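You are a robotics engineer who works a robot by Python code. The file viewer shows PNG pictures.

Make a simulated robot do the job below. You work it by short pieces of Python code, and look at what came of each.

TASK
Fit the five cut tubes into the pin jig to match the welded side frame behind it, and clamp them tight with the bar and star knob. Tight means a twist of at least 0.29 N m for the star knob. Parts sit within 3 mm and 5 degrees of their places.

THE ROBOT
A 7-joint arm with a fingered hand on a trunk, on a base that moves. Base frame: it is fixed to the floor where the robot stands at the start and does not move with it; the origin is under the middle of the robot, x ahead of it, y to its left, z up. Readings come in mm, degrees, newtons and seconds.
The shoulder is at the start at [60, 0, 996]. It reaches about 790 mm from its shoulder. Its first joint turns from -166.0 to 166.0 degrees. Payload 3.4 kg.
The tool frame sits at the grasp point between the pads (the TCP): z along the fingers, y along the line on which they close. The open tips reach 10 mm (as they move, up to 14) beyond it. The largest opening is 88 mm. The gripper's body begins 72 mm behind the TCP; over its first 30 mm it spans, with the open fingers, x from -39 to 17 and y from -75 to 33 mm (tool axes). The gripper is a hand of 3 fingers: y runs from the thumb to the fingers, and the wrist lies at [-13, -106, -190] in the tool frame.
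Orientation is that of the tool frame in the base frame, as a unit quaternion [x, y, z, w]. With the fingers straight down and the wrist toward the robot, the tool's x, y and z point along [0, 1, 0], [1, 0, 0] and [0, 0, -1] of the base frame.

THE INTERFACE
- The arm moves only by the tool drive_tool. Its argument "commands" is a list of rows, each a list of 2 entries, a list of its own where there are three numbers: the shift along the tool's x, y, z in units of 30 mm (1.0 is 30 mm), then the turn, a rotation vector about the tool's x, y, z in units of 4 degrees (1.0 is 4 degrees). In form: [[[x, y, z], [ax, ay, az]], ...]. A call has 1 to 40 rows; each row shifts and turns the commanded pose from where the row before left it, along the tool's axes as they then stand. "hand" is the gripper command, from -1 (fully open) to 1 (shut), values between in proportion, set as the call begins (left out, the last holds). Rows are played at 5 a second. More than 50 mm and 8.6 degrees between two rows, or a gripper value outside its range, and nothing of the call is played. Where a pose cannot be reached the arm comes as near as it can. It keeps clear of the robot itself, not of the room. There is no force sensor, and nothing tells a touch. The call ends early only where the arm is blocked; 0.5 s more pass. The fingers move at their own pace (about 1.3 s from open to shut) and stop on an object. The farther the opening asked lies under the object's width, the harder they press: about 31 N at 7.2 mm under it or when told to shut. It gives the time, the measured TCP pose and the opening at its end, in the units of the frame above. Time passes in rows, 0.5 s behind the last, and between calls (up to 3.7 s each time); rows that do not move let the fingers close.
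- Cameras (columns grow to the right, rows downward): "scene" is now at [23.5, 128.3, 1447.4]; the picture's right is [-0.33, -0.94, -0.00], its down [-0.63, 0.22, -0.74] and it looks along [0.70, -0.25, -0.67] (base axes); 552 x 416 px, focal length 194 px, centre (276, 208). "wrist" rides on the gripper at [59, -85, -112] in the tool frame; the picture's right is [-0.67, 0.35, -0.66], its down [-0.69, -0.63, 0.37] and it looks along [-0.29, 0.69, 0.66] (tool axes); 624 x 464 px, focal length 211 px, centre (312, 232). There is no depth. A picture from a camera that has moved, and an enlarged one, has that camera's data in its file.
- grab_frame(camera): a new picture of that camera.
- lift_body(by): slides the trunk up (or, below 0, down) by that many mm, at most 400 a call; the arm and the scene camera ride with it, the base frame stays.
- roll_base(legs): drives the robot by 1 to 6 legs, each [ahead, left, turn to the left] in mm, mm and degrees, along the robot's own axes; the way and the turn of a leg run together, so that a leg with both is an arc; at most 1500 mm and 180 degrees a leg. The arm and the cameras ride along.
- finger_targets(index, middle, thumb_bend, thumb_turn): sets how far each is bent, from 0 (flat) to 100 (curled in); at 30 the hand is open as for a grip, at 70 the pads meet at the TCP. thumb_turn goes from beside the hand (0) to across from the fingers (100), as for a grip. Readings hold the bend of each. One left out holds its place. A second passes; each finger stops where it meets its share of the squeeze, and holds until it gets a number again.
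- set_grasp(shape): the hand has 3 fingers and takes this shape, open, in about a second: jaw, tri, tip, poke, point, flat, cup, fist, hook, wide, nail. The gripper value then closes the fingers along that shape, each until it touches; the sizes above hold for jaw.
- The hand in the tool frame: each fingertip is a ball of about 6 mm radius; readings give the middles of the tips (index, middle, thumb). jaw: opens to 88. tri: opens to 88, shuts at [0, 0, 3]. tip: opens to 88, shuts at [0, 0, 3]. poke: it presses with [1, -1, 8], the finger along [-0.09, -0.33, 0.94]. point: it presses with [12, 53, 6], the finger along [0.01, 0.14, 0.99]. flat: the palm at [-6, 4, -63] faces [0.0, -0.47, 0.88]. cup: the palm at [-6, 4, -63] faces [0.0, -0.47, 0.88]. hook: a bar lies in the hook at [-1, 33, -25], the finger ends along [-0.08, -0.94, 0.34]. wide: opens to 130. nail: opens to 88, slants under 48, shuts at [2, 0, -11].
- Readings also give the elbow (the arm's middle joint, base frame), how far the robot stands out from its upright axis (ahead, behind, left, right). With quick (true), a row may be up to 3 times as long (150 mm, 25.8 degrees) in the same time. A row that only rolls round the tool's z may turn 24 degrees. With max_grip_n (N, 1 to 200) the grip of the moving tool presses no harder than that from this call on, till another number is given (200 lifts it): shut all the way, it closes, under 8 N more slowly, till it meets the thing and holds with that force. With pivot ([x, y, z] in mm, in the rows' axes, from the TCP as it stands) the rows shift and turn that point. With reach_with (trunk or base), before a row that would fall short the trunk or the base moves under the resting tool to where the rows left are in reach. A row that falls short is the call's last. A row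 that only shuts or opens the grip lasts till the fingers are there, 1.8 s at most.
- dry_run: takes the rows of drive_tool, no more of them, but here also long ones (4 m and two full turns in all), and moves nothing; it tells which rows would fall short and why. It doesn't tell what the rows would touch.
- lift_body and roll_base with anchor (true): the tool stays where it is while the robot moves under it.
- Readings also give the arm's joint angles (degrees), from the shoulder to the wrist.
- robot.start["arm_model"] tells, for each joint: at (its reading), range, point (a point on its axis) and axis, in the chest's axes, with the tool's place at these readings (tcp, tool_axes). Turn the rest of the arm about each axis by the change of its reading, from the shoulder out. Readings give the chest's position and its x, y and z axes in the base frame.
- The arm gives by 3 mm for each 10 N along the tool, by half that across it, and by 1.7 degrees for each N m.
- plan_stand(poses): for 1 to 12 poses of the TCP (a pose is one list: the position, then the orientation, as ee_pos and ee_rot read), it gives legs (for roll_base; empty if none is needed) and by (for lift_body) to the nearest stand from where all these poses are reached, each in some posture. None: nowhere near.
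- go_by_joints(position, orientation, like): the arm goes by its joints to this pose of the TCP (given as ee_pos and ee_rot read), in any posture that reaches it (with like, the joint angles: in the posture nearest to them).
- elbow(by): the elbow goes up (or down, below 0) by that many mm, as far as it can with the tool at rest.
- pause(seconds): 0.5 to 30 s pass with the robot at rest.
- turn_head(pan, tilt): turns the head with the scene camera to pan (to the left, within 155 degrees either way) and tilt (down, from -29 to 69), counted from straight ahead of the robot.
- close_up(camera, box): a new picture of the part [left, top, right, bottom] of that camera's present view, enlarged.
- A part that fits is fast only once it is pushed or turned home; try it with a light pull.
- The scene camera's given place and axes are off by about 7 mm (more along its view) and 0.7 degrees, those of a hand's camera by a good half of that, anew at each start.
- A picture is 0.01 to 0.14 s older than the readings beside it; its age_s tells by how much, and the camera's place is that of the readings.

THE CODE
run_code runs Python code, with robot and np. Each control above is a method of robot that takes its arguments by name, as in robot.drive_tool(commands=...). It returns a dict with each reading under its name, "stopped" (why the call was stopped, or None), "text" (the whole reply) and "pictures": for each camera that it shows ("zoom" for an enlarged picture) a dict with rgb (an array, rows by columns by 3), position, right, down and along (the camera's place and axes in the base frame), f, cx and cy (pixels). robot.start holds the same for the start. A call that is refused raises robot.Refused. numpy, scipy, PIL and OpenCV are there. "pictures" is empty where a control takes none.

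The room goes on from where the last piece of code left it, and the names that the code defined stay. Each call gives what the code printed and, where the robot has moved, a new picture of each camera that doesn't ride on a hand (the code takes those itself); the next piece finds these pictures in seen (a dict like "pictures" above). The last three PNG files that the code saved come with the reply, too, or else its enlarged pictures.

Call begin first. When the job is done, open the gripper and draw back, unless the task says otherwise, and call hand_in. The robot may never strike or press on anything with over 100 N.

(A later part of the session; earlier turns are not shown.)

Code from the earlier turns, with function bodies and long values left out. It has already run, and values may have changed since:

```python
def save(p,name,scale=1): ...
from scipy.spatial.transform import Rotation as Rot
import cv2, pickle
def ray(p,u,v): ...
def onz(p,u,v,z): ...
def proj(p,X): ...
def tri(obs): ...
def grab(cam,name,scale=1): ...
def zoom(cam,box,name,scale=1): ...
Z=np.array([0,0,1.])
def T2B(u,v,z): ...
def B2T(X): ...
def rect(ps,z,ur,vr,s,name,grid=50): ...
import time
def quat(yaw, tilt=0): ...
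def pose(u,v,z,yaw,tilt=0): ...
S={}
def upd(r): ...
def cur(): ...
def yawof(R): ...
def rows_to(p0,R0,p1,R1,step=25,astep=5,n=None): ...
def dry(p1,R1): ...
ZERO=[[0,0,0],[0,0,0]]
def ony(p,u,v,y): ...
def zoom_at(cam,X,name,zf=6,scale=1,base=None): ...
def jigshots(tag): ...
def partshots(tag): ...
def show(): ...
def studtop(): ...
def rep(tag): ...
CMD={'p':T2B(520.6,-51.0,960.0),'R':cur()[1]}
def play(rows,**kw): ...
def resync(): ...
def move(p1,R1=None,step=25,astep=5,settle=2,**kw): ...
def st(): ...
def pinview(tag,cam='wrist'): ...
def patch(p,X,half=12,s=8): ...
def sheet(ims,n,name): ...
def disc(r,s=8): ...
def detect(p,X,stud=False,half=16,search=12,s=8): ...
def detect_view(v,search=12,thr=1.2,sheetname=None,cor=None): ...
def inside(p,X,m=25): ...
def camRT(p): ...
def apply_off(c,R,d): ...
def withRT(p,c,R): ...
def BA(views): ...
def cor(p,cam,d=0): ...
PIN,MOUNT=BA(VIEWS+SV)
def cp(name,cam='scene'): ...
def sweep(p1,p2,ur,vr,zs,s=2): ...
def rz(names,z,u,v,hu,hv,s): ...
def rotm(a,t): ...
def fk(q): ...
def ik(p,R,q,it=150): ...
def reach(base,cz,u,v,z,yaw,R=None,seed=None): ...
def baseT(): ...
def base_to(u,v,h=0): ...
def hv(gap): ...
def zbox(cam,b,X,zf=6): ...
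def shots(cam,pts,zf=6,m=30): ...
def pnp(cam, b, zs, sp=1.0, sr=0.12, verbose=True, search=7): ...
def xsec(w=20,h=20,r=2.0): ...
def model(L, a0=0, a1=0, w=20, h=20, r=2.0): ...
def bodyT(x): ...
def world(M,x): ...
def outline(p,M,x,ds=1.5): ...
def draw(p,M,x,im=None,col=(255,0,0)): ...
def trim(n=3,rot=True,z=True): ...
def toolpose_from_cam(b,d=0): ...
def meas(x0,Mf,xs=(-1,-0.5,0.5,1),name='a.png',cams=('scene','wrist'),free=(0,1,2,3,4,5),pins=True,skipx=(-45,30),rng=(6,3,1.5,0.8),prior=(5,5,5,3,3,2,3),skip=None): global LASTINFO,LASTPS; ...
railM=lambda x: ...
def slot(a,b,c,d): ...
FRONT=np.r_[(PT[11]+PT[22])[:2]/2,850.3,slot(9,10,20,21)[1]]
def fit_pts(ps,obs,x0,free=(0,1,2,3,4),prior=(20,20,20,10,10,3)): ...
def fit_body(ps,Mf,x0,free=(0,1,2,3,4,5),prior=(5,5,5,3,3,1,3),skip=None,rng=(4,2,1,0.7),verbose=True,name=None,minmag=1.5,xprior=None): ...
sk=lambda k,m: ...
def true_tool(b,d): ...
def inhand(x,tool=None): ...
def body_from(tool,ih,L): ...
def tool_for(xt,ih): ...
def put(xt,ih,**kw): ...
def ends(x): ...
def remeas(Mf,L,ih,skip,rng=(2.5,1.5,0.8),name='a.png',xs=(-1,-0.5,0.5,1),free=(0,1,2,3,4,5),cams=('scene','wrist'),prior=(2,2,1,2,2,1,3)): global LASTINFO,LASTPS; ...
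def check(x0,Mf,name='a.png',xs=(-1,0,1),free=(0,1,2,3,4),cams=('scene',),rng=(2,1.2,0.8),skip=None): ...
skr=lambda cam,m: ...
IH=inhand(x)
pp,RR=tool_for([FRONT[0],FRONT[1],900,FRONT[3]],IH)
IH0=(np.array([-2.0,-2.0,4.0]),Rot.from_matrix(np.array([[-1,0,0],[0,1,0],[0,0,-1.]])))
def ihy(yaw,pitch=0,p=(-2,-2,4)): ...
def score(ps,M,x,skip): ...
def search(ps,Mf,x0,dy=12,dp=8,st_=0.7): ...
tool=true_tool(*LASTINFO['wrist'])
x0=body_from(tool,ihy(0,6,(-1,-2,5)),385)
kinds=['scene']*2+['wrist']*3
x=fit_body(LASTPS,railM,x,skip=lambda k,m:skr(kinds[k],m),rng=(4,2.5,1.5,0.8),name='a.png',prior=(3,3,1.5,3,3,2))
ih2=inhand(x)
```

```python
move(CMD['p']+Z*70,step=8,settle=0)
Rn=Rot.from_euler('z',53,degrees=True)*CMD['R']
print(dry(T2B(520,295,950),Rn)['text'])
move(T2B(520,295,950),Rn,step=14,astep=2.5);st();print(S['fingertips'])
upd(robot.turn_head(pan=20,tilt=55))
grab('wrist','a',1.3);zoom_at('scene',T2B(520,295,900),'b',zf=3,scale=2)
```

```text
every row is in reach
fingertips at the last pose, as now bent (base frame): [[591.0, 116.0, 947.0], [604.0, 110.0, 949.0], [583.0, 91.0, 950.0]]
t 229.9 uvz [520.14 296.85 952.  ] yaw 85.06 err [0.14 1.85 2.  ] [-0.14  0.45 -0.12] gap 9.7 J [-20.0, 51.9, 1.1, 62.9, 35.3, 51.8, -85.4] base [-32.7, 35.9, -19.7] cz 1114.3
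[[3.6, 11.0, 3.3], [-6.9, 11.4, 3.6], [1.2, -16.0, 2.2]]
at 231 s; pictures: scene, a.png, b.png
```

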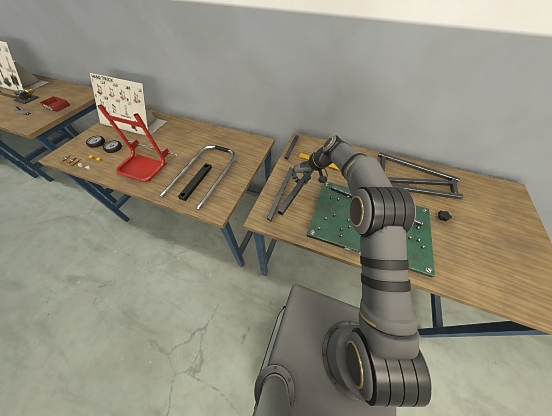

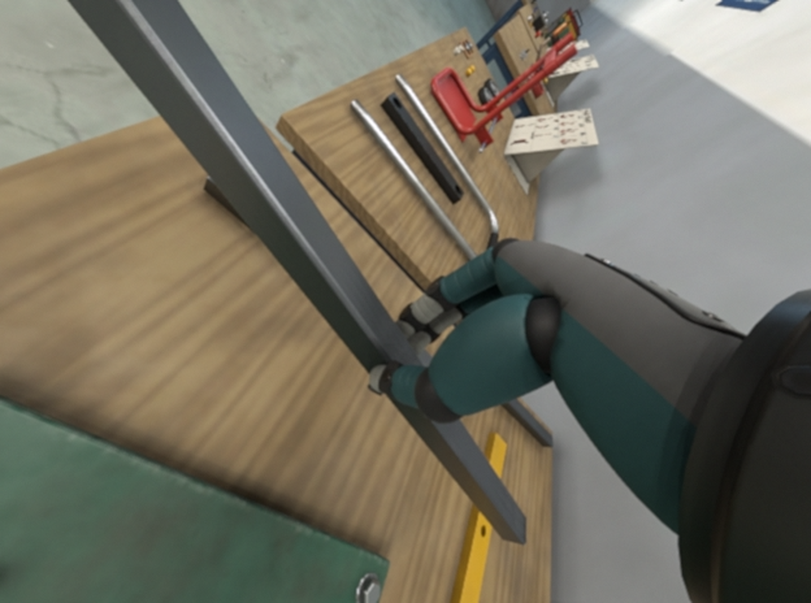

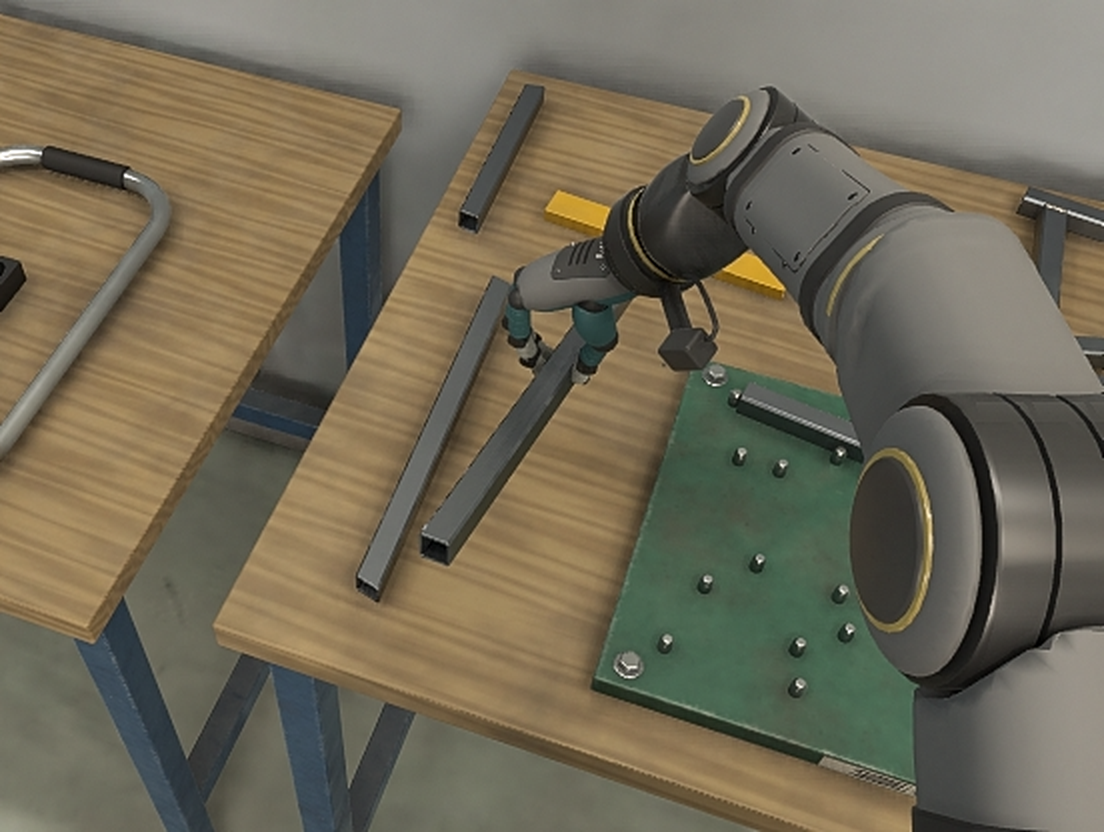

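```python
def quick(Mf,L,ih,skip,dy=14,dp=12,name='a.png',xs=(-1,-0.5,0.5,1),do_search=True,pins=False,rng=(4,2.5,1.5,0.8)):
    global LASTPS,LASTINFO
    info={};ps=[];kinds=[]
    for cam in ('scene','wrist'):
        if pins:
            b2,z2=shots(cam,list(PIN),zf=6 if cam=='scene' else 5,m=20);info[cam]=(b2,pnp(cam,b2,z2,search=4))
        else: info[cam]=(robot.grab_frame(camera=cam)['pictures'][cam],np.zeros(6))
    LASTINFO=info;x0=body_from(true_tool(*info['wrist']),ih,L)
    c,R=bodyT(x0);pts=[c+R.apply([s*L/2,0,0]) for s in xs]
    for cam in ('scene','wrist'):
        b,zs=shots(cam,pts,zf=5 if cam=='scene' else 2.5,m=60);ps+=[cor(z,cam,info[cam][1]) for z in zs];kinds+=[cam]*len(zs)
    LASTPS=ps
    x=search(ps,Mf,x0,dy,dp,0.8) if do_search else x0
    x=fit_body(ps,Mf,x,skip=lambda k,m:skip(kinds[k],m),rng=rng,name=name,prior=(3,3,1.5,3,3,2));print('ends',ends(x));return x
x=quick(railM,385,ihy(8,12,(-5,-2,5)),skr);ih2=inhand(x)
```

```text
[[892.56   5.2    1.6 ]
 [866.38   4.4    0.8 ]
 [859.94   6.     2.4 ]]
fit [528.15 294.66 941.98  -8.57   8.2   -6.13 385.  ] n 380 inl 363 med 0.15 sd [0.26 0.06 0.18 0.02 0.04 0.4 ]
ends [array([338.18, 322.22, 959.6 ]), array([714.99, 265.42, 904.68])]
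in hand [-6.42 -0.95  7.66] xaxis [-55.76  -3.02  12.83] tool-cmd [ 1.29  1.7  -0.97] [-0.12  0.54 -0.12]
at 231 s; pictures: a.png
```

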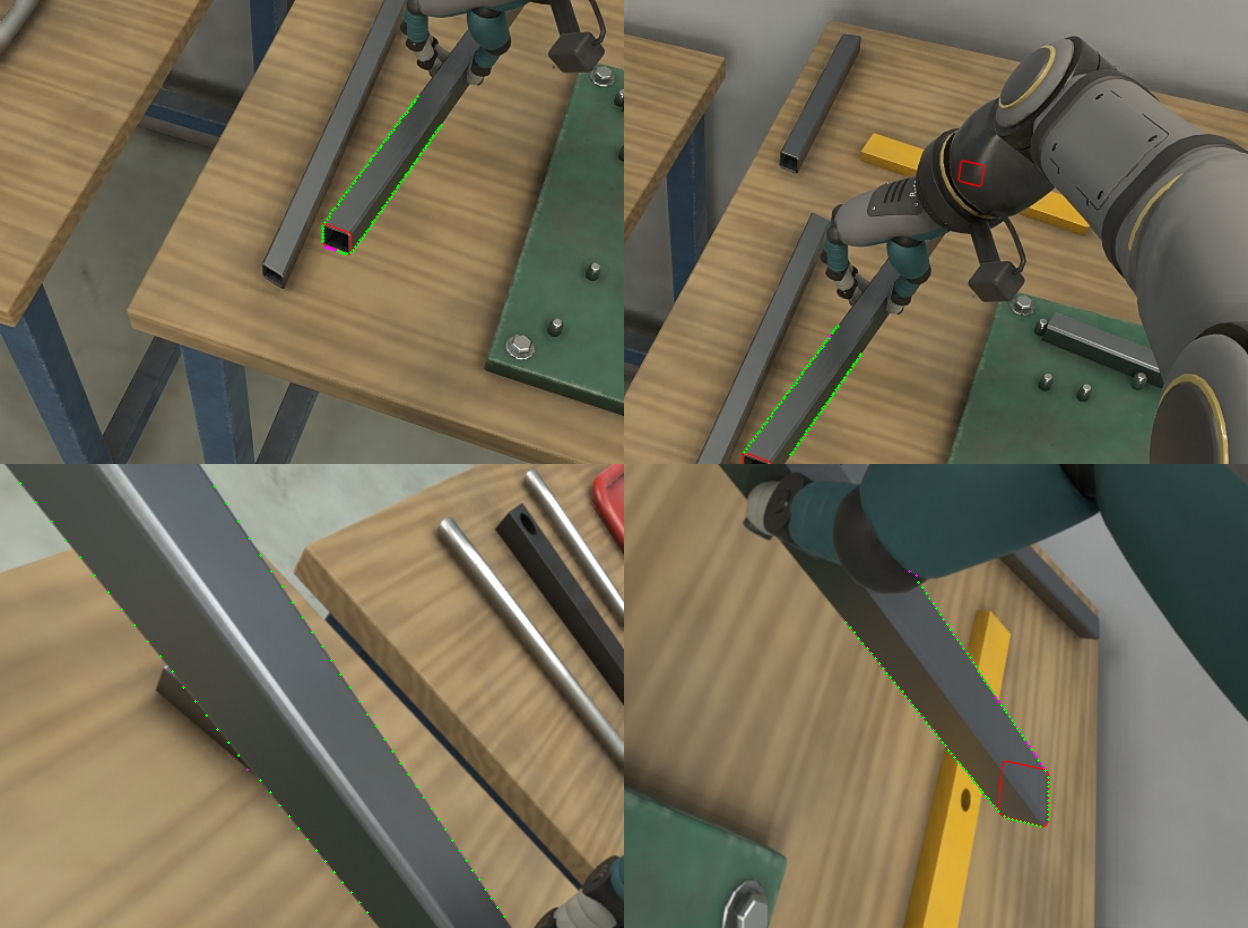

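```python
x[5]=-3;IH=inhand(x);BIAS=np.array([0.5,1.5,0.5])
put([535,300,870,0],IH,step=10,astep=1.5,settle=0);st()
put([535,300,838,0],IH,step=6,settle=0)
put([535,300,830.5,0],IH,step=2,settle=2);st()
play([ZERO]*5,hand=hv(44));st()
move(CMD['p']+Z*45,step=8);move(T2B(535,300,890),quat(90));st()
x=quick(railM,385,(lambda t,b:(t[1].inv().apply(b[0]-t[0]),t[1].inv()*b[1]))(cur(),bodyT([535,300,830.4,0,0,0])),lambda c,m:(-20<m[0]<150),dy=10,dp=0)
```

```text
in hand [-6.42 -0.95  7.66] xaxis [-55.76  -3.02  12.83] tool-cmd [ 1.29  1.7  -0.97] [-0.12  0.54 -0.12]
t 233.4 uvz [525.74 300.53 875.5 ] yaw 93.13 err [-0.75  1.36 -0.02] [-0.19  0.35  0.1 ] gap 9.8 J [-16.0, 58.9, 7.3, 66.5, 39.9, 40.7, -106.6] base [-32.7, 35.9, -19.7] cz 1112.0
t 236.4 uvz [526.27 300.51 837.  ] yaw 93.12 err [-0.21  1.33  0.98] [-0.3   0.32  0.08] gap 9.8 J [-15.2, 64.3, 8.9, 64.6, 40.3, 37.7, -109.5] base [-32.7, 35.9, -19.7] cz 1112.0
t 238.6 uvz [526.62 300.42 837.2 ] yaw 93.12 err [0.14 1.25 1.18] [-0.3   0.32  0.08] gap 43.3 J [-15.2, 64.5, 8.8, 64.4, 40.2, 37.8, -109.4] base [-32.7, 35.9, -19.7] cz 1112.1
t 241.6 uvz [534.93 300.92 890.4 ] yaw 90.05 err [-0.07  0.92  0.4 ] [-0.19  0.43  0.05] gap 43.3 J [-16.8, 70.3, 4.0, 42.1, 36.4, 60.9, -88.4] base [-32.7, 35.9, -19.7] cz 1112.1
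[[815.1    5.2    0.  ]
 [782.95   4.4    0.  ]
 [773.23   2.     0.  ]]
fit [536.27 300.48 824.43   3.8   -0.78   2.34 385.  ] n 382 inl 305 med 0.17 sd [0.18 0.06 0.15 0.03 0.04 0.26]
ends [array([344.32, 288.14, 811.81]), array([728.44, 313.66, 817.07])]
at 242 s; pictures: scene, a.png
```

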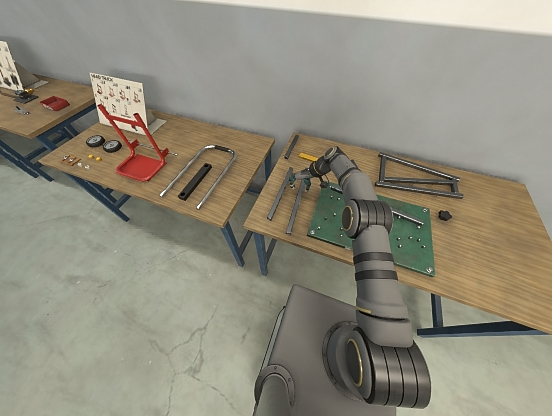

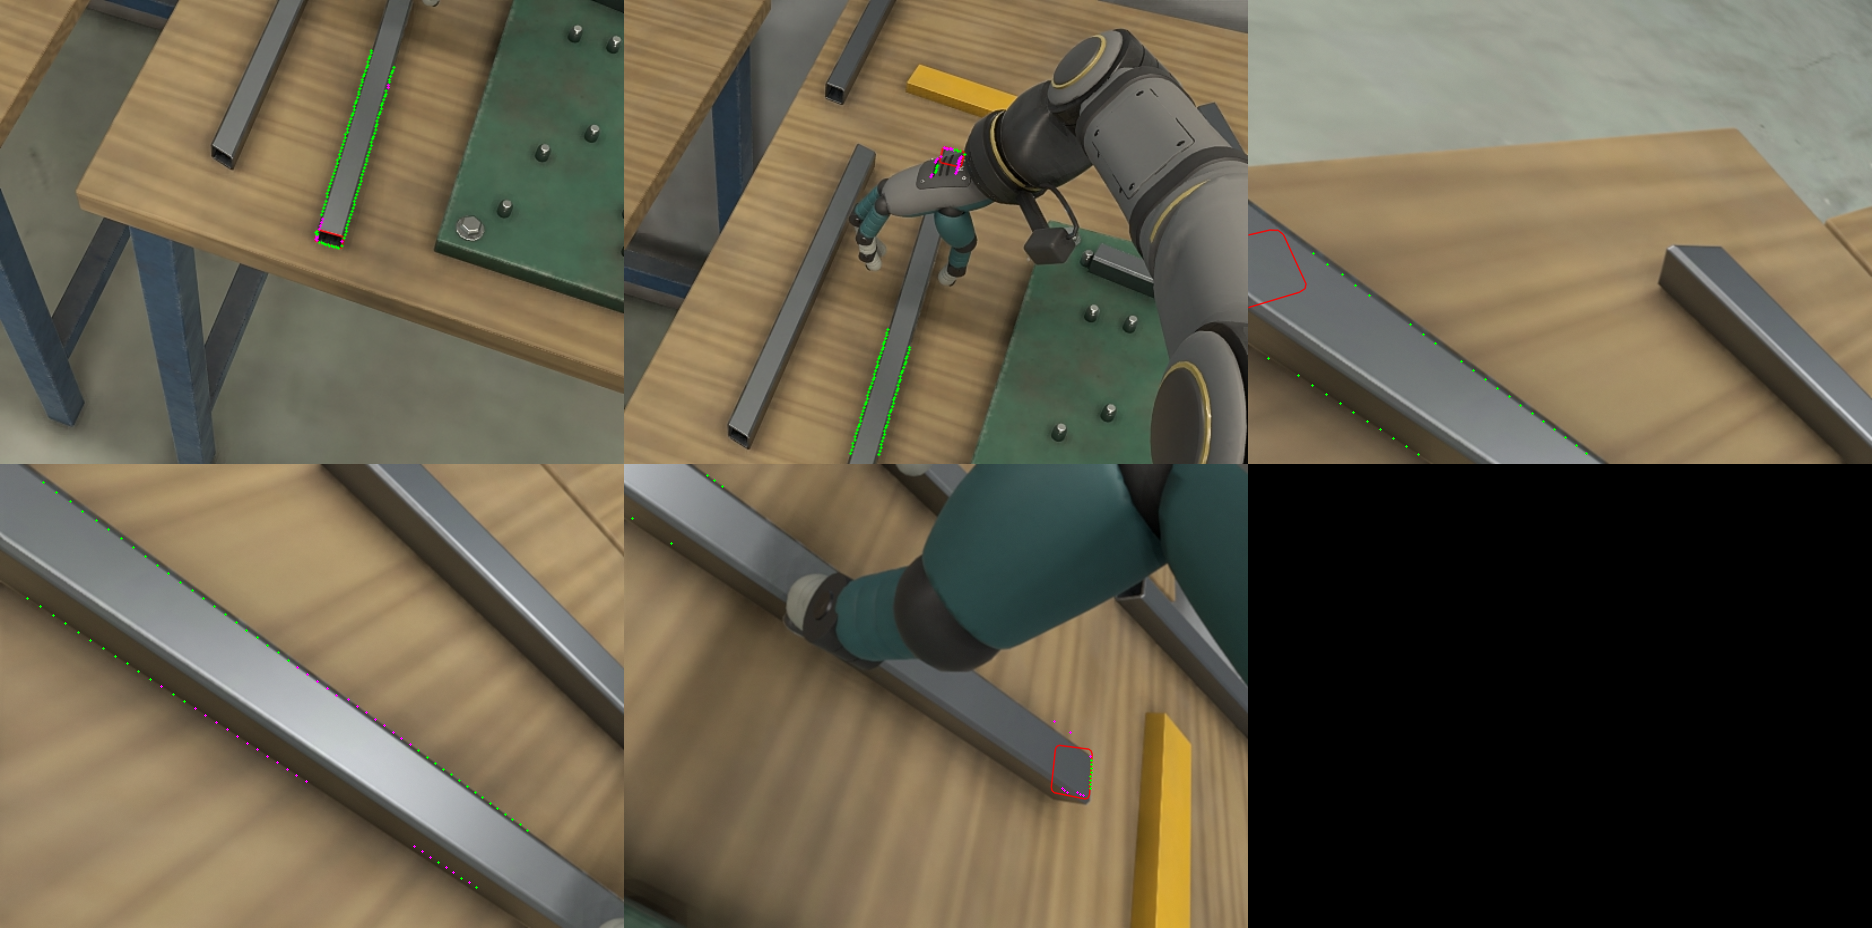

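```python
move(T2B(480,150,930),quat(70));st()
x=meas(np.r_[532,300,830.2,3.8,0,0,385],railM,xs=(-1,0,1),cams=('scene','wrist'),free=(0,1,3),rng=(5,3,1.5,0.8),skip=lambda k,m:False);R2=x
def pick(x,yaw,dx=-1.5,dy=-1.9,z=833.5,gap=14,open_=44,approach=890):
    R=quat(yaw);p=T2B(x[0],x[1],0)-R.apply([dx,dy,0])
    move(p+Z*approach,R,hand=hv(open_));move(p+Z*(z+25),step=8);move(p+Z*(z+11),step=3);st();trim(2)
    move(p+Z*z,step=2);st()
    play([ZERO]*8,hand=hv(gap));st();print(S['fingertips'],S['bend'])
pick(R2,90+R2[3])
move(CMD['p']+Z*12,step=2);st();print(S['fingertips'],S['bend'])
ih2=ihy(0,0,(-1.5,-1.5,3))
for i in range(3):
    x=quick(railM,385,ih2,skr,do_search=(i==0),dy=5,dp=3,name='b.png');ih2=inhand(x);print(S['clock'],S['fingertips'],S['finger_gap'])
    upd(robot.pause(seconds=5))
```

```text
t 243.6 uvz [480.43 151.35 931.  ] yaw 70.49 err [0.43 1.35 1.  ] [0.   0.57 0.49] gap 43.3 J [-0.4, 36.9, 4.0, 94.4, 48.1, 44.4, -101.1] base [-32.7, 35.9, -19.7] cz 1112.7
scene pins 14 med err 0.13 max 0.52 shift uvz [ 0.43 -0.58  0.48] rot [ 0.01  0.01 -0.  ]
wrist pins 8 med err 0.06 max 0.20 shift uvz [ 0.14  0.69 -0.29] rot [ 0.03 -0.01  0.05]
fit [532.82 298.82 830.2    3.69   0.     0.   385.  ] n 829 inl 475 med 0.33 sd [0.07 0.03 0.01]
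t 248.5 uvz [531.48 302.88 844.4 ] yaw 93.87 err [ 0.28  2.26 -0.1 ] [-0.59  0.58  0.18] gap 43.3 J [-16.8, 79.7, 5.6, 33.4, 34.3, 62.7, -91.3] base [-32.7, 35.9, -19.7] cz 1112.7
t 250.2 uvz [531.71 300.74 835.4 ] yaw 93.87 err [0.51 0.12 1.9 ] [-0.01  0.06 -0.  ] gap 43.3 J [-16.7, 81.4, 5.8, 32.3, 34.3, 62.2, -91.8] base [-32.7, 35.9, -19.7] cz 1112.7
t 253.3 uvz [531.68 300.52 835.3 ] yaw 93.87 err [ 0.48 -0.11  1.8 ] [ 0.1   0.08 -0.  ] gap 15.0 J [-16.6, 81.3, 5.8, 32.6, 34.3, 62.1, -91.9] base [-32.7, 35.9, -19.7] cz 1112.7
[[5.6, 12.0, 3.2], [-9.4, 13.2, 2.5], [-0.2, -15.2, 2.0]] [65.0, 64.0, 61.0, 100.0]
t 255.6 uvz [530.96 300.15 846.5 ] yaw 93.87 err [-0.24 -0.47  1.  ] [ 0.12 -0.03 -0.  ] gap 14.7 J [-16.4, 78.7, 5.9, 35.1, 34.2, 62.1, -91.8] base [-32.7, 35.9, -19.7] cz 1113.2
[[5.2, 12.1, 4.4], [-9.4, 13.2, 2.5], [0.2, -17.1, 2.8]] [64.0, 64.0, 62.0, 100.0]
[[684.28   2.2    2.6 ]
 [681.48   1.4    1.8 ]
 [680.2    2.2    1.8 ]]
fit [542.72 301.33 837.76   6.08   2.33   0.35 385.  ] n 365 inl 340 med 0.19 sd [0.19 0.07 0.11 0.02 0.03 0.29]
ends [array([351.05, 280.98, 835.6 ]), array([733.57, 321.72, 819.95])]
in hand [-9.85 -0.3   7.55] xaxis [-57.23   2.2    1.66] tool-cmd [ 1.75  0.42 -0.08] [-0.02  0.08  0.02]
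255.6 [[5.2, 12.1, 4.4], [-9.4, 13.2, 2.5], [0.2, -17.1, 2.8]] 14.7
fit [534.61 299.81 844.61   5.26   0.64   3.37 385.  ] n 267 inl 255 med 0.11 sd [1.22 0.22 0.23 0.06 0.1  0.3 ]
ends [array([342.77, 282.74, 836.77]), array([726.13, 318.02, 832.48])]
in hand [-1.88 -0.7   0.6 ] xaxis [-57.28   1.36   0.  ] tool-cmd [ 1.5  -0.24 -0.28] [-0.04  0.06  0.02]
260.6 [[5.6, 13.6, 3.5], [-9.4, 13.2, 2.5], [-0.2, -13.1, 1.8]] 15.0
fit [532.56 299.47 845.13   5.18   0.5    3.47 385.  ] n 271 inl 268 med 0.11 sd [0.2  0.07 0.15 0.02 0.04 0.29]
ends [array([340.71, 282.7 , 836.85]), array([724.13, 317.43, 833.46])]
in hand [ 0.12 -1.07  0.17] xaxis [-57.28   1.28  -0.14] tool-cmd [ 1.41 -0.07 -0.21] [-0.05  0.06  0.03]
265.6 [[5.6, 13.6, 3.5], [-9.4, 13.2, 2.5], [0.2, -14.6, 2.2]] 15.0
at 271 s; pictures: scene, a.png, b.png
```

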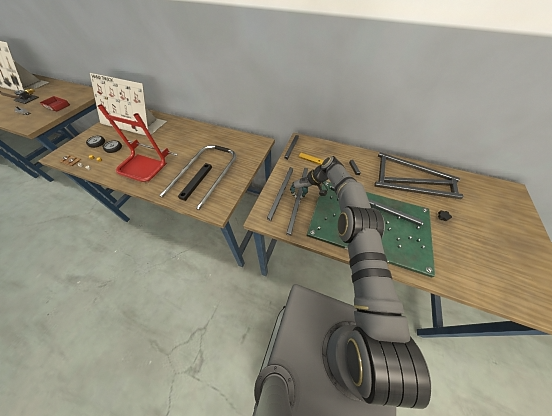

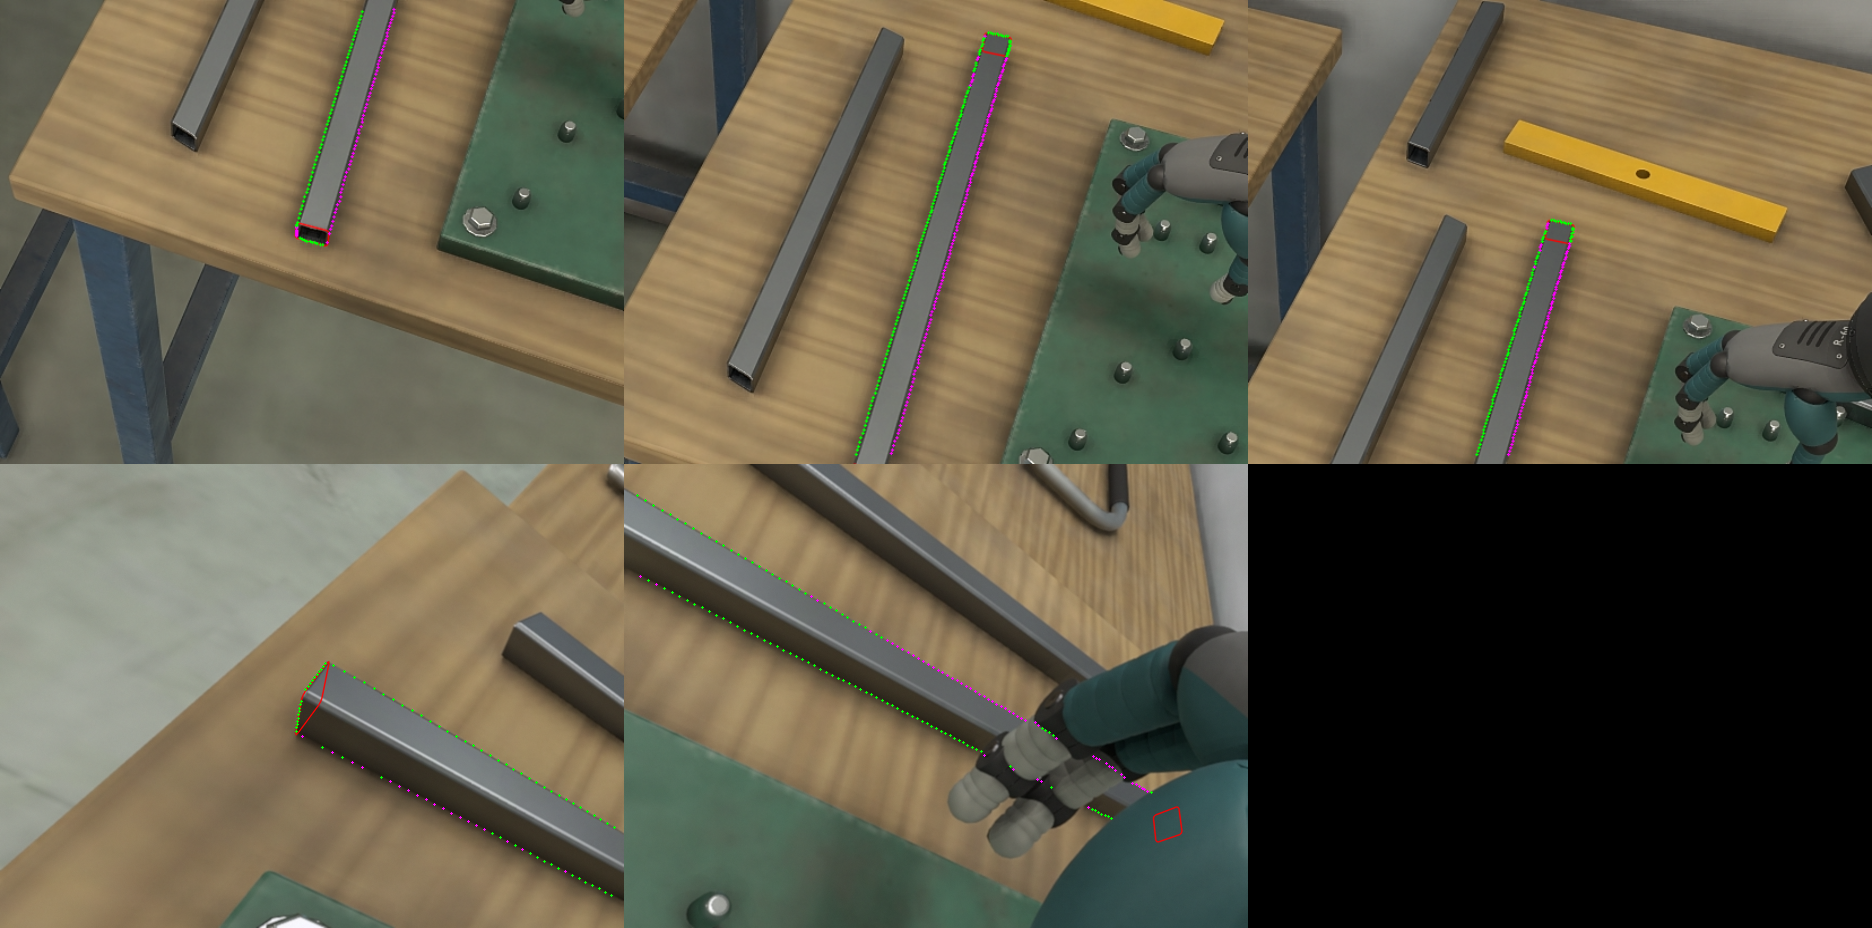

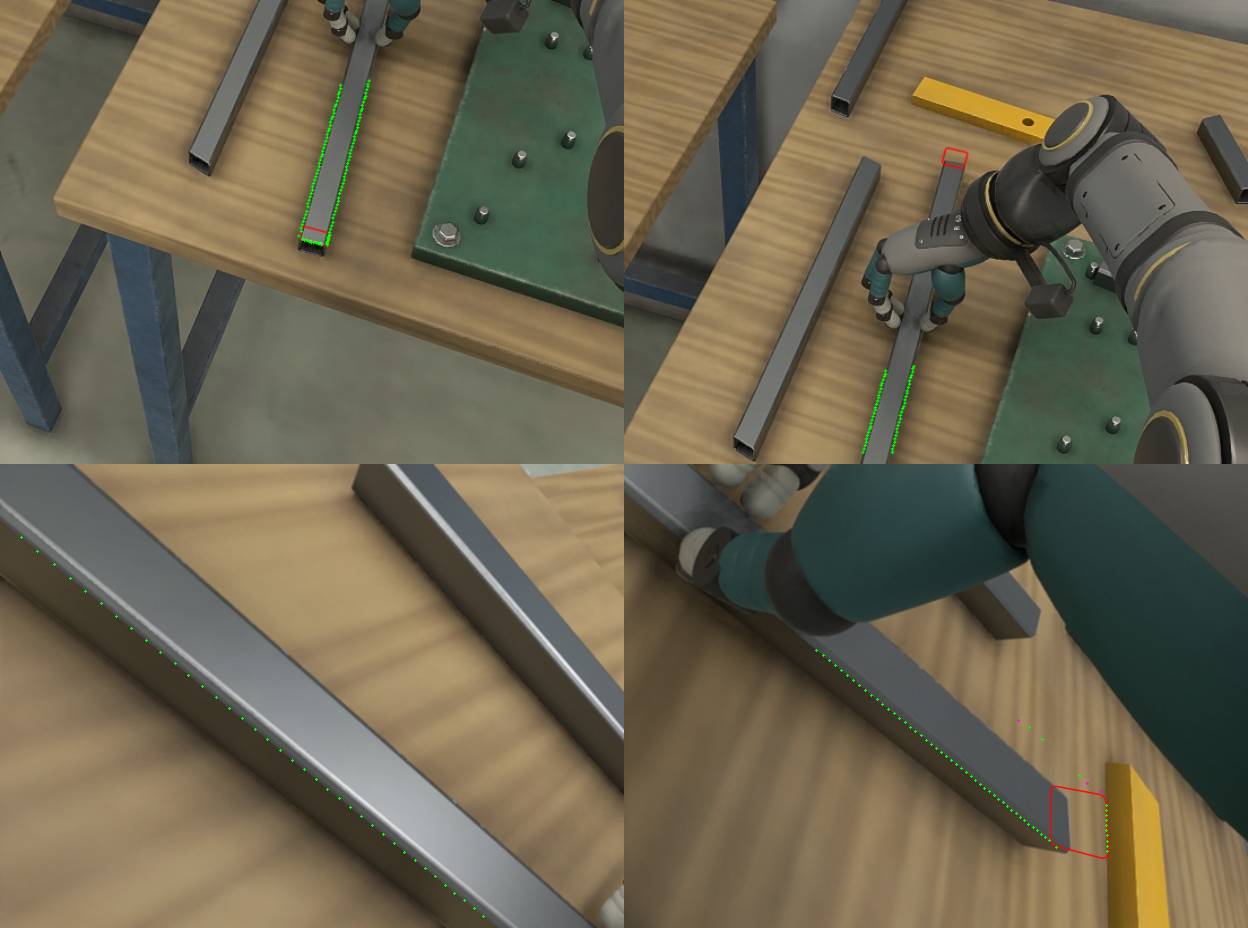

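```python
p,R=cur()
b=grab('wrist','a',1.5);bc=cor(b,'wrist')
z=zbox('wrist',bc,p,zf=4);save(z,'b.png',1.5)
b=robot.grab_frame(camera='scene')['pictures']['scene'];z=zbox('scene',cor(b,'scene'),p,zf=10);save(z,'c.png',1.5)
x=meas(R2,railM,xs=(-1,-0.5,0.5,1),cams=('scene','wrist'),free=(0,1,2,3,4),rng=(4,3,1.5,0.8),name=None,pins=False,skip=lambda k,m:-30<m[0]<70)
```

```text
fit [532.9  299.83 828.53   4.89  -0.1    0.   385.  ] n 396 inl 301 med 0.22 sd [0.16 0.05 0.12 0.02 0.04]
at 271 s; pictures: a.png, b.png, c.png
```

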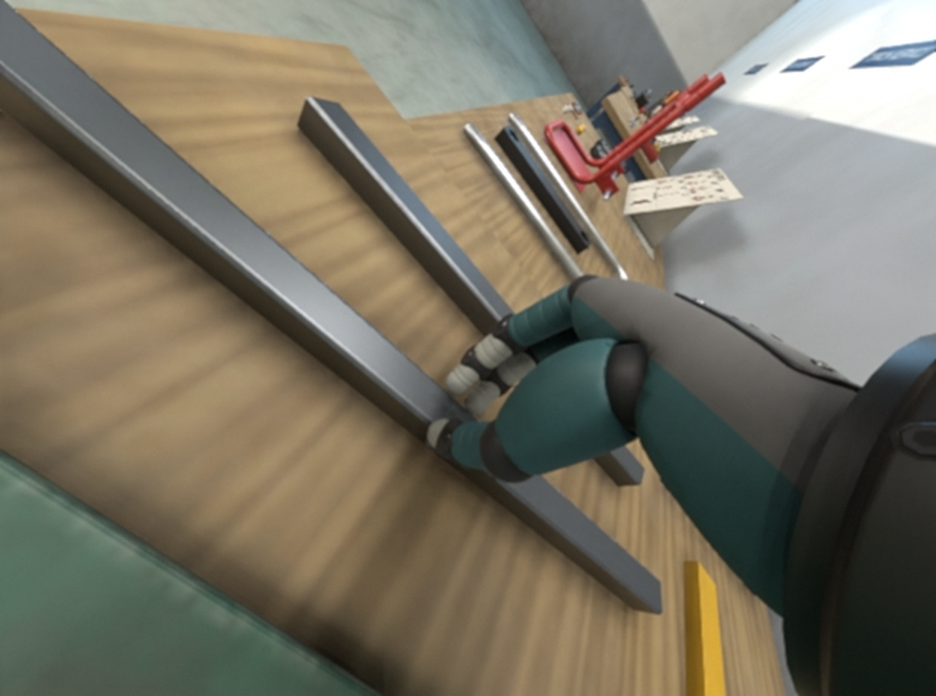

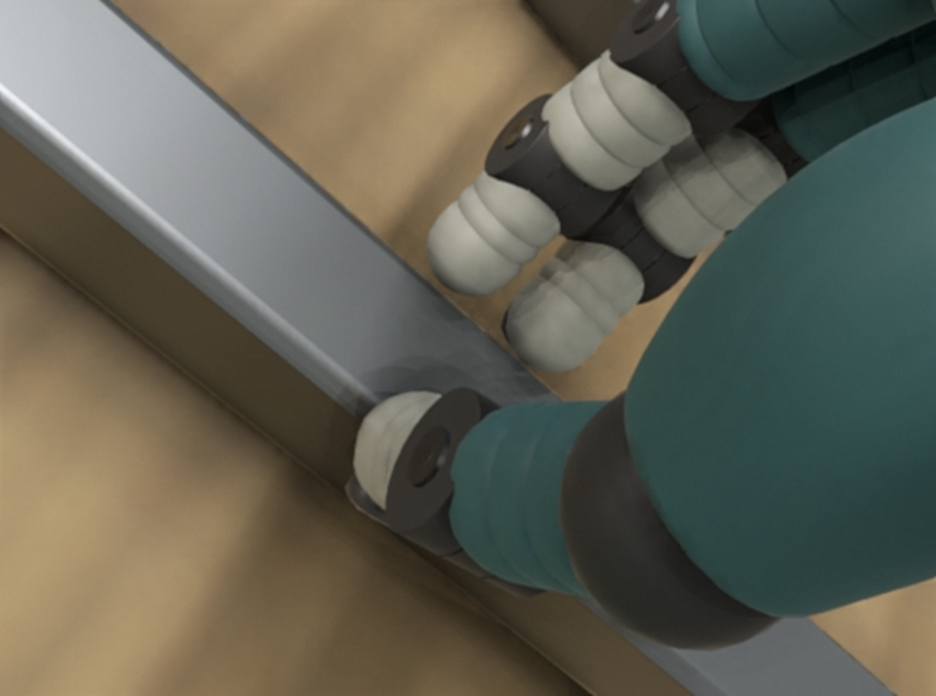

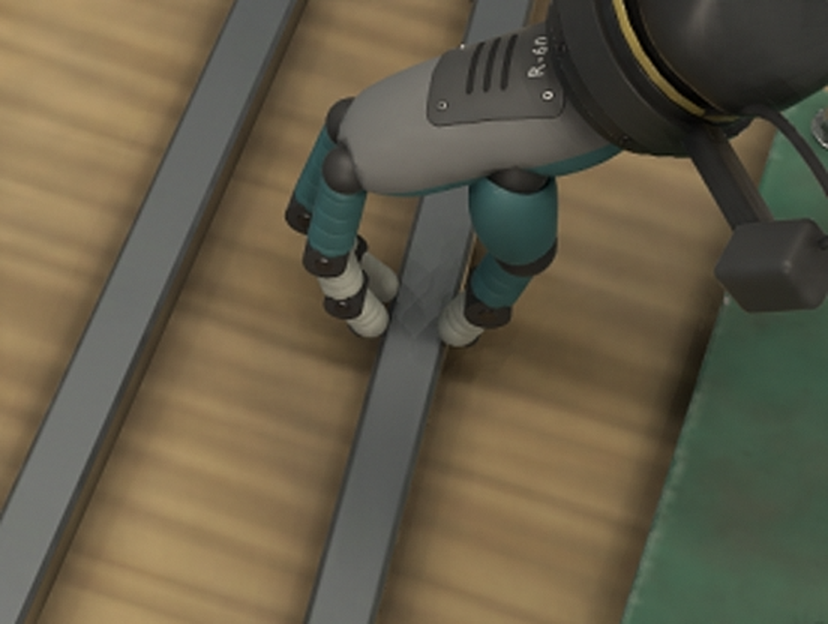

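```python
play([ZERO]*4,hand=hv(44))
R2=np.r_[532.8,299.6,830.2,4.7,0,0,385]
pick(R2,90+R2[3],z=832.5,gap=9.5,approach=860,dx=-1.5,dy=-1.5)
move(CMD['p']+Z*14,step=2);st();print(S['fingertips'],S['bend'])
def wristfit(Mf,L,ih,skip,name='b.png',xs=(-1,-0.5,0.5,1),rng=(4,2.5,1.5,0.8),prior=(2,1,1.5,3,3,2,3),srch=None):
    # pose in the hand from the wrist camera alone (does not depend on the pose reading)
    b=robot.grab_frame(camera='wrist')['pictures']['wrist'];tool=true_tool(b,np.zeros(6));x0=body_from(tool,ih,L)
    c,R=bodyT(x0);b,zs=shots('wrist',[c+R.apply([s*L/2,0,0]) for s in xs],zf=2.5,m=60);ps=[cor(z,'wrist') for z in zs]
    if srch: x0=search(ps,Mf,x0,*srch)
    x=fit_body(ps,Mf,x0,skip=lambda k,m:skip('wrist',m),rng=rng,name=name,prior=prior);return inhand(x,tool)
ih2=ihy(0,0,(-1.5,-1.5,3))
for i in range(4):
    ih2=wristfit(railM,385,ih2,skr);print(S['clock'],S['fingertips'],S['finger_gap'])
    upd(robot.pause(seconds=5))
```

```text
t 275.0 uvz [530.27 301.82 843.1 ] yaw 94.68 err [-0.92  0.85 -0.4 ] [ 0.5  -0.13 -0.02] gap 43.3 J [-15.8, 78.8, 7.0, 35.8, 34.4, 61.6, -93.9] base [-32.7, 35.9, -19.7] cz 1113.2
t 276.7 uvz [530.65 300.15 833.3 ] yaw 94.68 err [-0.54 -0.82  0.8 ] [ 0.  0. -0.] gap 43.3 J [-15.9, 81.1, 7.0, 33.6, 34.2, 61.6, -94.0] base [-32.7, 35.9, -19.7] cz 1113.2
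t 279.8 uvz [530.8  300.31 833.3 ] yaw 94.68 err [-0.38 -0.66  0.8 ] [ 0.  0. -0.] gap 13.4 J [-15.9, 81.1, 7.0, 33.6, 34.3, 61.5, -94.0] base [-32.7, 35.9, -19.7] cz 1113.2
[[6.4, 12.0, 3.1], [-8.9, 12.4, 3.2], [-0.8, -15.2, 2.4]] [66.0, 64.0, 62.0, 100.0]
t 281.8 uvz [531.49 298.96 848.4 ] yaw 94.68 err [ 0.31 -2.01  1.9 ] [ 0.  0. -0.] gap 13.8 J [-15.6, 78.2, 7.1, 36.3, 34.1, 61.6, -93.8] base [-32.7, 35.9, -19.7] cz 1113.2
[[3.7, 11.1, 3.1], [-9.7, 11.4, 3.8], [1.5, -14.9, 1.8]] [65.0, 65.0, 62.0, 100.0]
fit [535.   298.58 845.8    4.14   0.94   2.11 385.  ] n 52 inl 31 med 0.33 sd [1.75 0.56 0.72 0.21 0.29 1.35]
in hand [-1.88 -1.16  1.2 ] xaxis [-57.28  -0.54   1.06] tool-cmd [ 1.85 -1.4   0.51] [-0.03  0.04 -0.01]
281.8 [[3.7, 11.1, 3.1], [-9.7, 11.4, 3.8], [1.5, -14.9, 1.8]] 13.8
fit [535.1  298.4  843.7    4.27  -0.94   2.01 385.  ] n 187 inl 173 med 0.06 sd [1.32 0.41 0.44 0.1  0.14 1.09]
in hand [-2.14 -1.33  3.16] xaxis [-57.29  -0.4   -0.85] tool-cmd [ 1.67 -1.44  0.37] [-0.04  0.07  0.  ]
286.8 [[5.4, 12.3, 2.3], [-9.2, 12.3, 3.3], [0.5, -15.1, 2.2]] 13.8
fit [536.04 298.32 843.45   3.56   0.36   1.96 385.  ] n 189 inl 180 med 0.04 sd [1.29 0.39 0.44 0.1  0.14 1.09]
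in hand [-3.06 -1.4   3.4 ] xaxis [-57.28  -1.13   0.44] tool-cmd [ 1.68 -1.54  0.35] [-0.04  0.08  0.01]
291.8 [[5.4, 12.3, 2.3], [-9.2, 12.3, 3.3], [0.5, -15.1, 2.2]] 13.8
fit [536.37 298.58 843.45   4.04  -0.93   1.54 385.  ] n 188 inl 176 med 0.06 sd [1.32 0.4  0.44 0.1  0.14 1.11]
in hand [-3.47 -1.28  3.5 ] xaxis [-57.29  -0.64  -0.86] tool-cmd [ 1.63 -1.43  0.45] [-0.04  0.09  0.01]
296.8 [[4.4, 12.0, 3.0], [-10.3, 11.9, 3.0], [-0.8, -14.6, 2.8]] 13.5
at 302 s; pictures: scene, b.png
```

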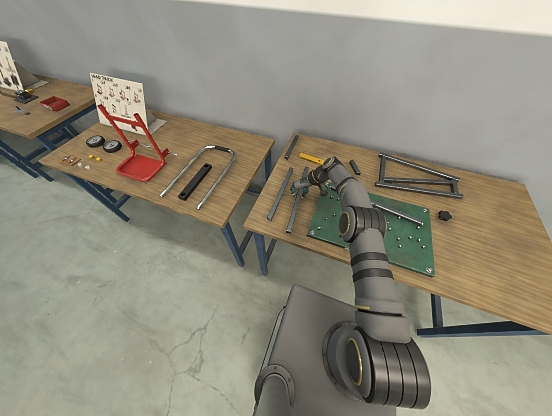

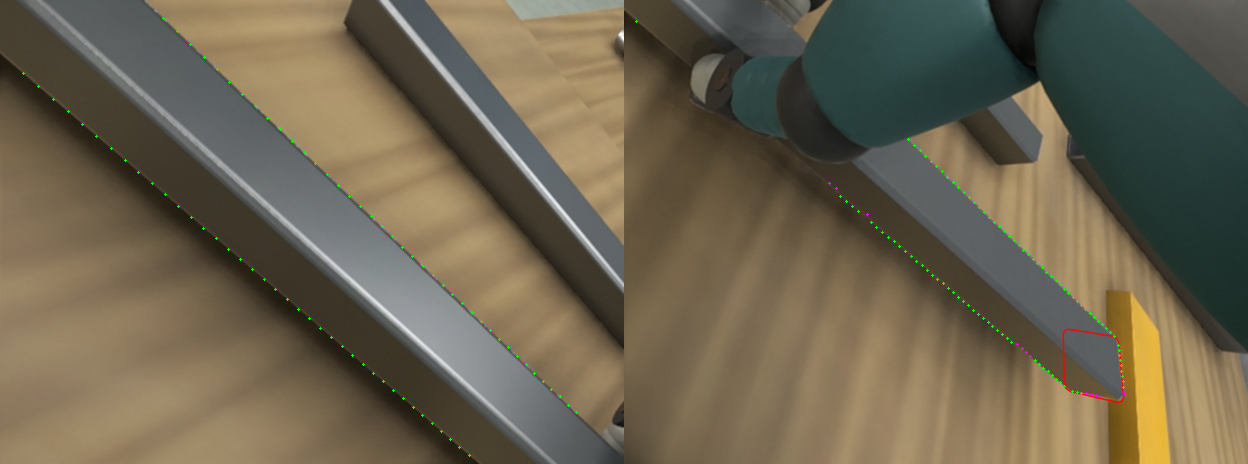

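```python
import io,contextlib
def quiet(f,*a,**k):
    with contextlib.redirect_stdout(io.StringIO()): return f(*a,**k)
def ihs(ih): 
    xa=ih[1].as_matrix()[:,0];return '%s yaw %.2f pitch %.2f'%(ih[0],np.degrees(np.arctan2(xa[1],-xa[0])),np.degrees(np.arcsin(xa[2])))
for i in range(10):
    upd(robot.pause(seconds=0.5+0.07*i))
    ih2=quiet(wristfit,railM,385,ihy(0.7,0,(-2.5,-1.3,3.4)),skr,name=None,rng=(6,4,2.5,1.5,0.8));print(S['clock'],ihs(ih2),S['finger_gap'],S['bend'])
```

```text
302.3 [-3.09 -0.85  4.06] yaw -0.58 pitch 0.87 13.8 [65.0, 64.0, 62.0, 100.0]
302.9 [-3.27 -0.84  4.09] yaw -0.58 pitch 0.95 13.8 [65.0, 64.0, 62.0, 100.0]
303.5 [-3.19 -0.82  4.14] yaw -0.59 pitch 0.92 13.8 [65.0, 64.0, 62.0, 100.0]
304.2 [-3.   -0.84  4.08] yaw -0.59 pitch 0.88 13.8 [65.0, 64.0, 62.0, 100.0]
305.0 [-3.12 -0.82  4.12] yaw -0.59 pitch 0.89 13.8 [65.0, 64.0, 62.0, 100.0]
305.9 [-2.99 -0.82  4.11] yaw -0.59 pitch 0.88 13.8 [65.0, 64.0, 62.0, 100.0]
306.8 [-3.05 -0.83  4.11] yaw -0.59 pitch 0.89 13.8 [65.0, 64.0, 62.0, 100.0]
307.8 [-2.35 -0.21  0.79] yaw -1.34 pitch 1.20 13.4 [65.0, 65.0, 62.0, 100.0]
308.9 [-2.65 -0.38  2.07] yaw -1.41 pitch 0.85 13.9 [66.0, 66.0, 62.0, 100.0]
310.0 [-2.07  0.04  1.14] yaw -1.04 pitch 1.02 13.0 [65.0, 65.0, 62.0, 100.0]
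at 310 s; pictures: scene, 801_zoom.png, 805_zoom.png, 806_zoom.png
```

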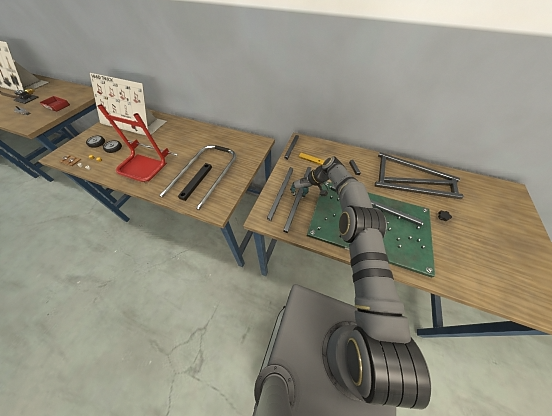

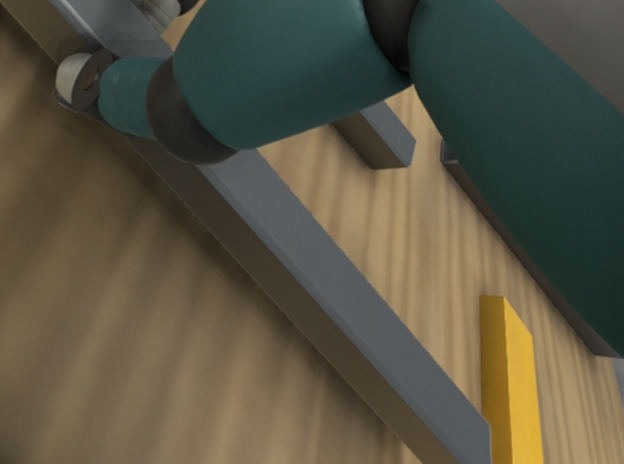

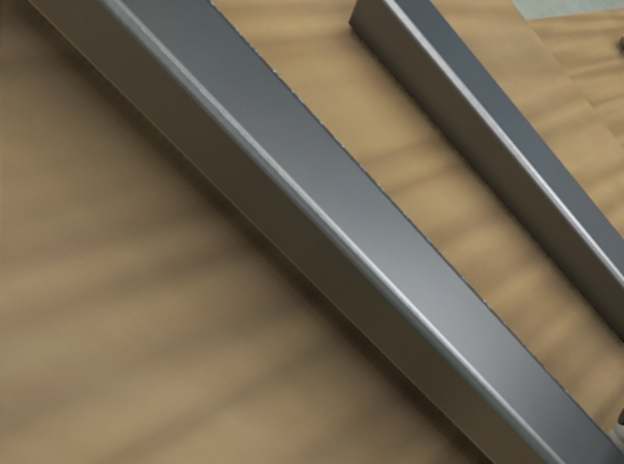

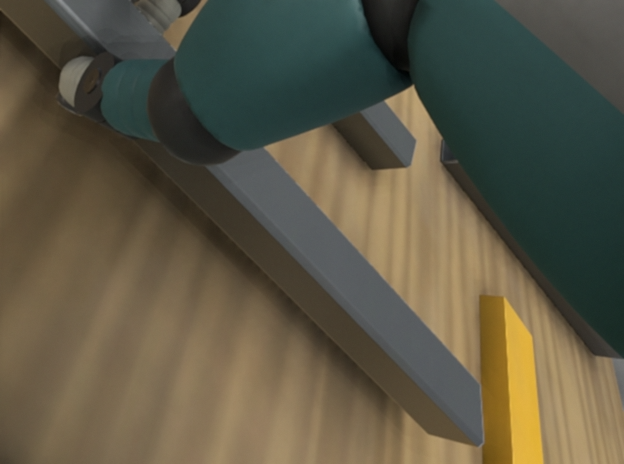

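```python
def track(n,dt,ih0,L=385,Mf=railM):
    for i in range(n):
        upd(robot.pause(seconds=dt))
        x=quiet(quick,Mf,L,ih0,skr,dy=10,dp=4,name='a.png');ih=quiet(inhand,x);print(S['clock'],ihs(ih),S['finger_gap'],S['bend'])
    return ih
t0=time.time()
ih2=track(4,1.5,ihy(0,0,(-2.5,-1.3,4)))
play([ZERO]*3,hand=hv(5));print('asked 5')
ih2=track(8,1.5,ihy(0,0,(-2.5,-1.3,4)))
print(time.time()-t0)
```

```text
311.5 [-2.23 -0.5   5.28] yaw -2.47 pitch 0.32 12.9 [65.0, 65.0, 62.0, 100.0]
313.0 [-1.91 -0.46  5.25] yaw -1.51 pitch -0.76 13.9 [66.0, 65.0, 62.0, 100.0]
314.5 [-2.26 -0.36  5.56] yaw -2.32 pitch -0.60 13.8 [66.0, 65.0, 62.0, 100.0]
316.0 [-2.59 -0.32  5.67] yaw -2.33 pitch -0.51 13.8 [66.0, 65.0, 62.0, 100.0]
asked 5
318.8 [-3.32 -0.44  5.48] yaw 5.85 pitch 0.84 10.6 [66.0, 64.0, 62.0, 100.0]
320.3 [-2.24 -0.58  4.13] yaw -9.85 pitch 4.27 10.4 [64.0, 69.0, 62.0, 97.0]
321.8 [-5.12 -1.42  6.13] yaw 11.95 pitch 3.12 10.2 [68.0, 64.0, 62.0, 100.0]
323.3 [-2.64 -0.83  7.06] yaw -2.24 pitch 0.48 10.5 [66.0, 65.0, 62.0, 100.0]
324.8 [-0.98 -1.06  6.99] yaw -1.87 pitch 1.40 10.7 [66.0, 66.0, 62.0, 100.0]
326.3 [ 0.6  -1.81  1.28] yaw -9.43 pitch 4.78 10.6 [65.0, 69.0, 62.0, 99.0]
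327.8 [-3.01 -0.44  5.5 ] yaw 8.30 pitch 3.57 10.5 [67.0, 64.0, 62.0, 100.0]
329.3 [-0.89 -0.3   4.04] yaw -10.04 pitch 3.99 10.6 [64.0, 69.0, 63.0, 97.0]
136.90790224075317
at 329 s; pictures: scene, a.png
```

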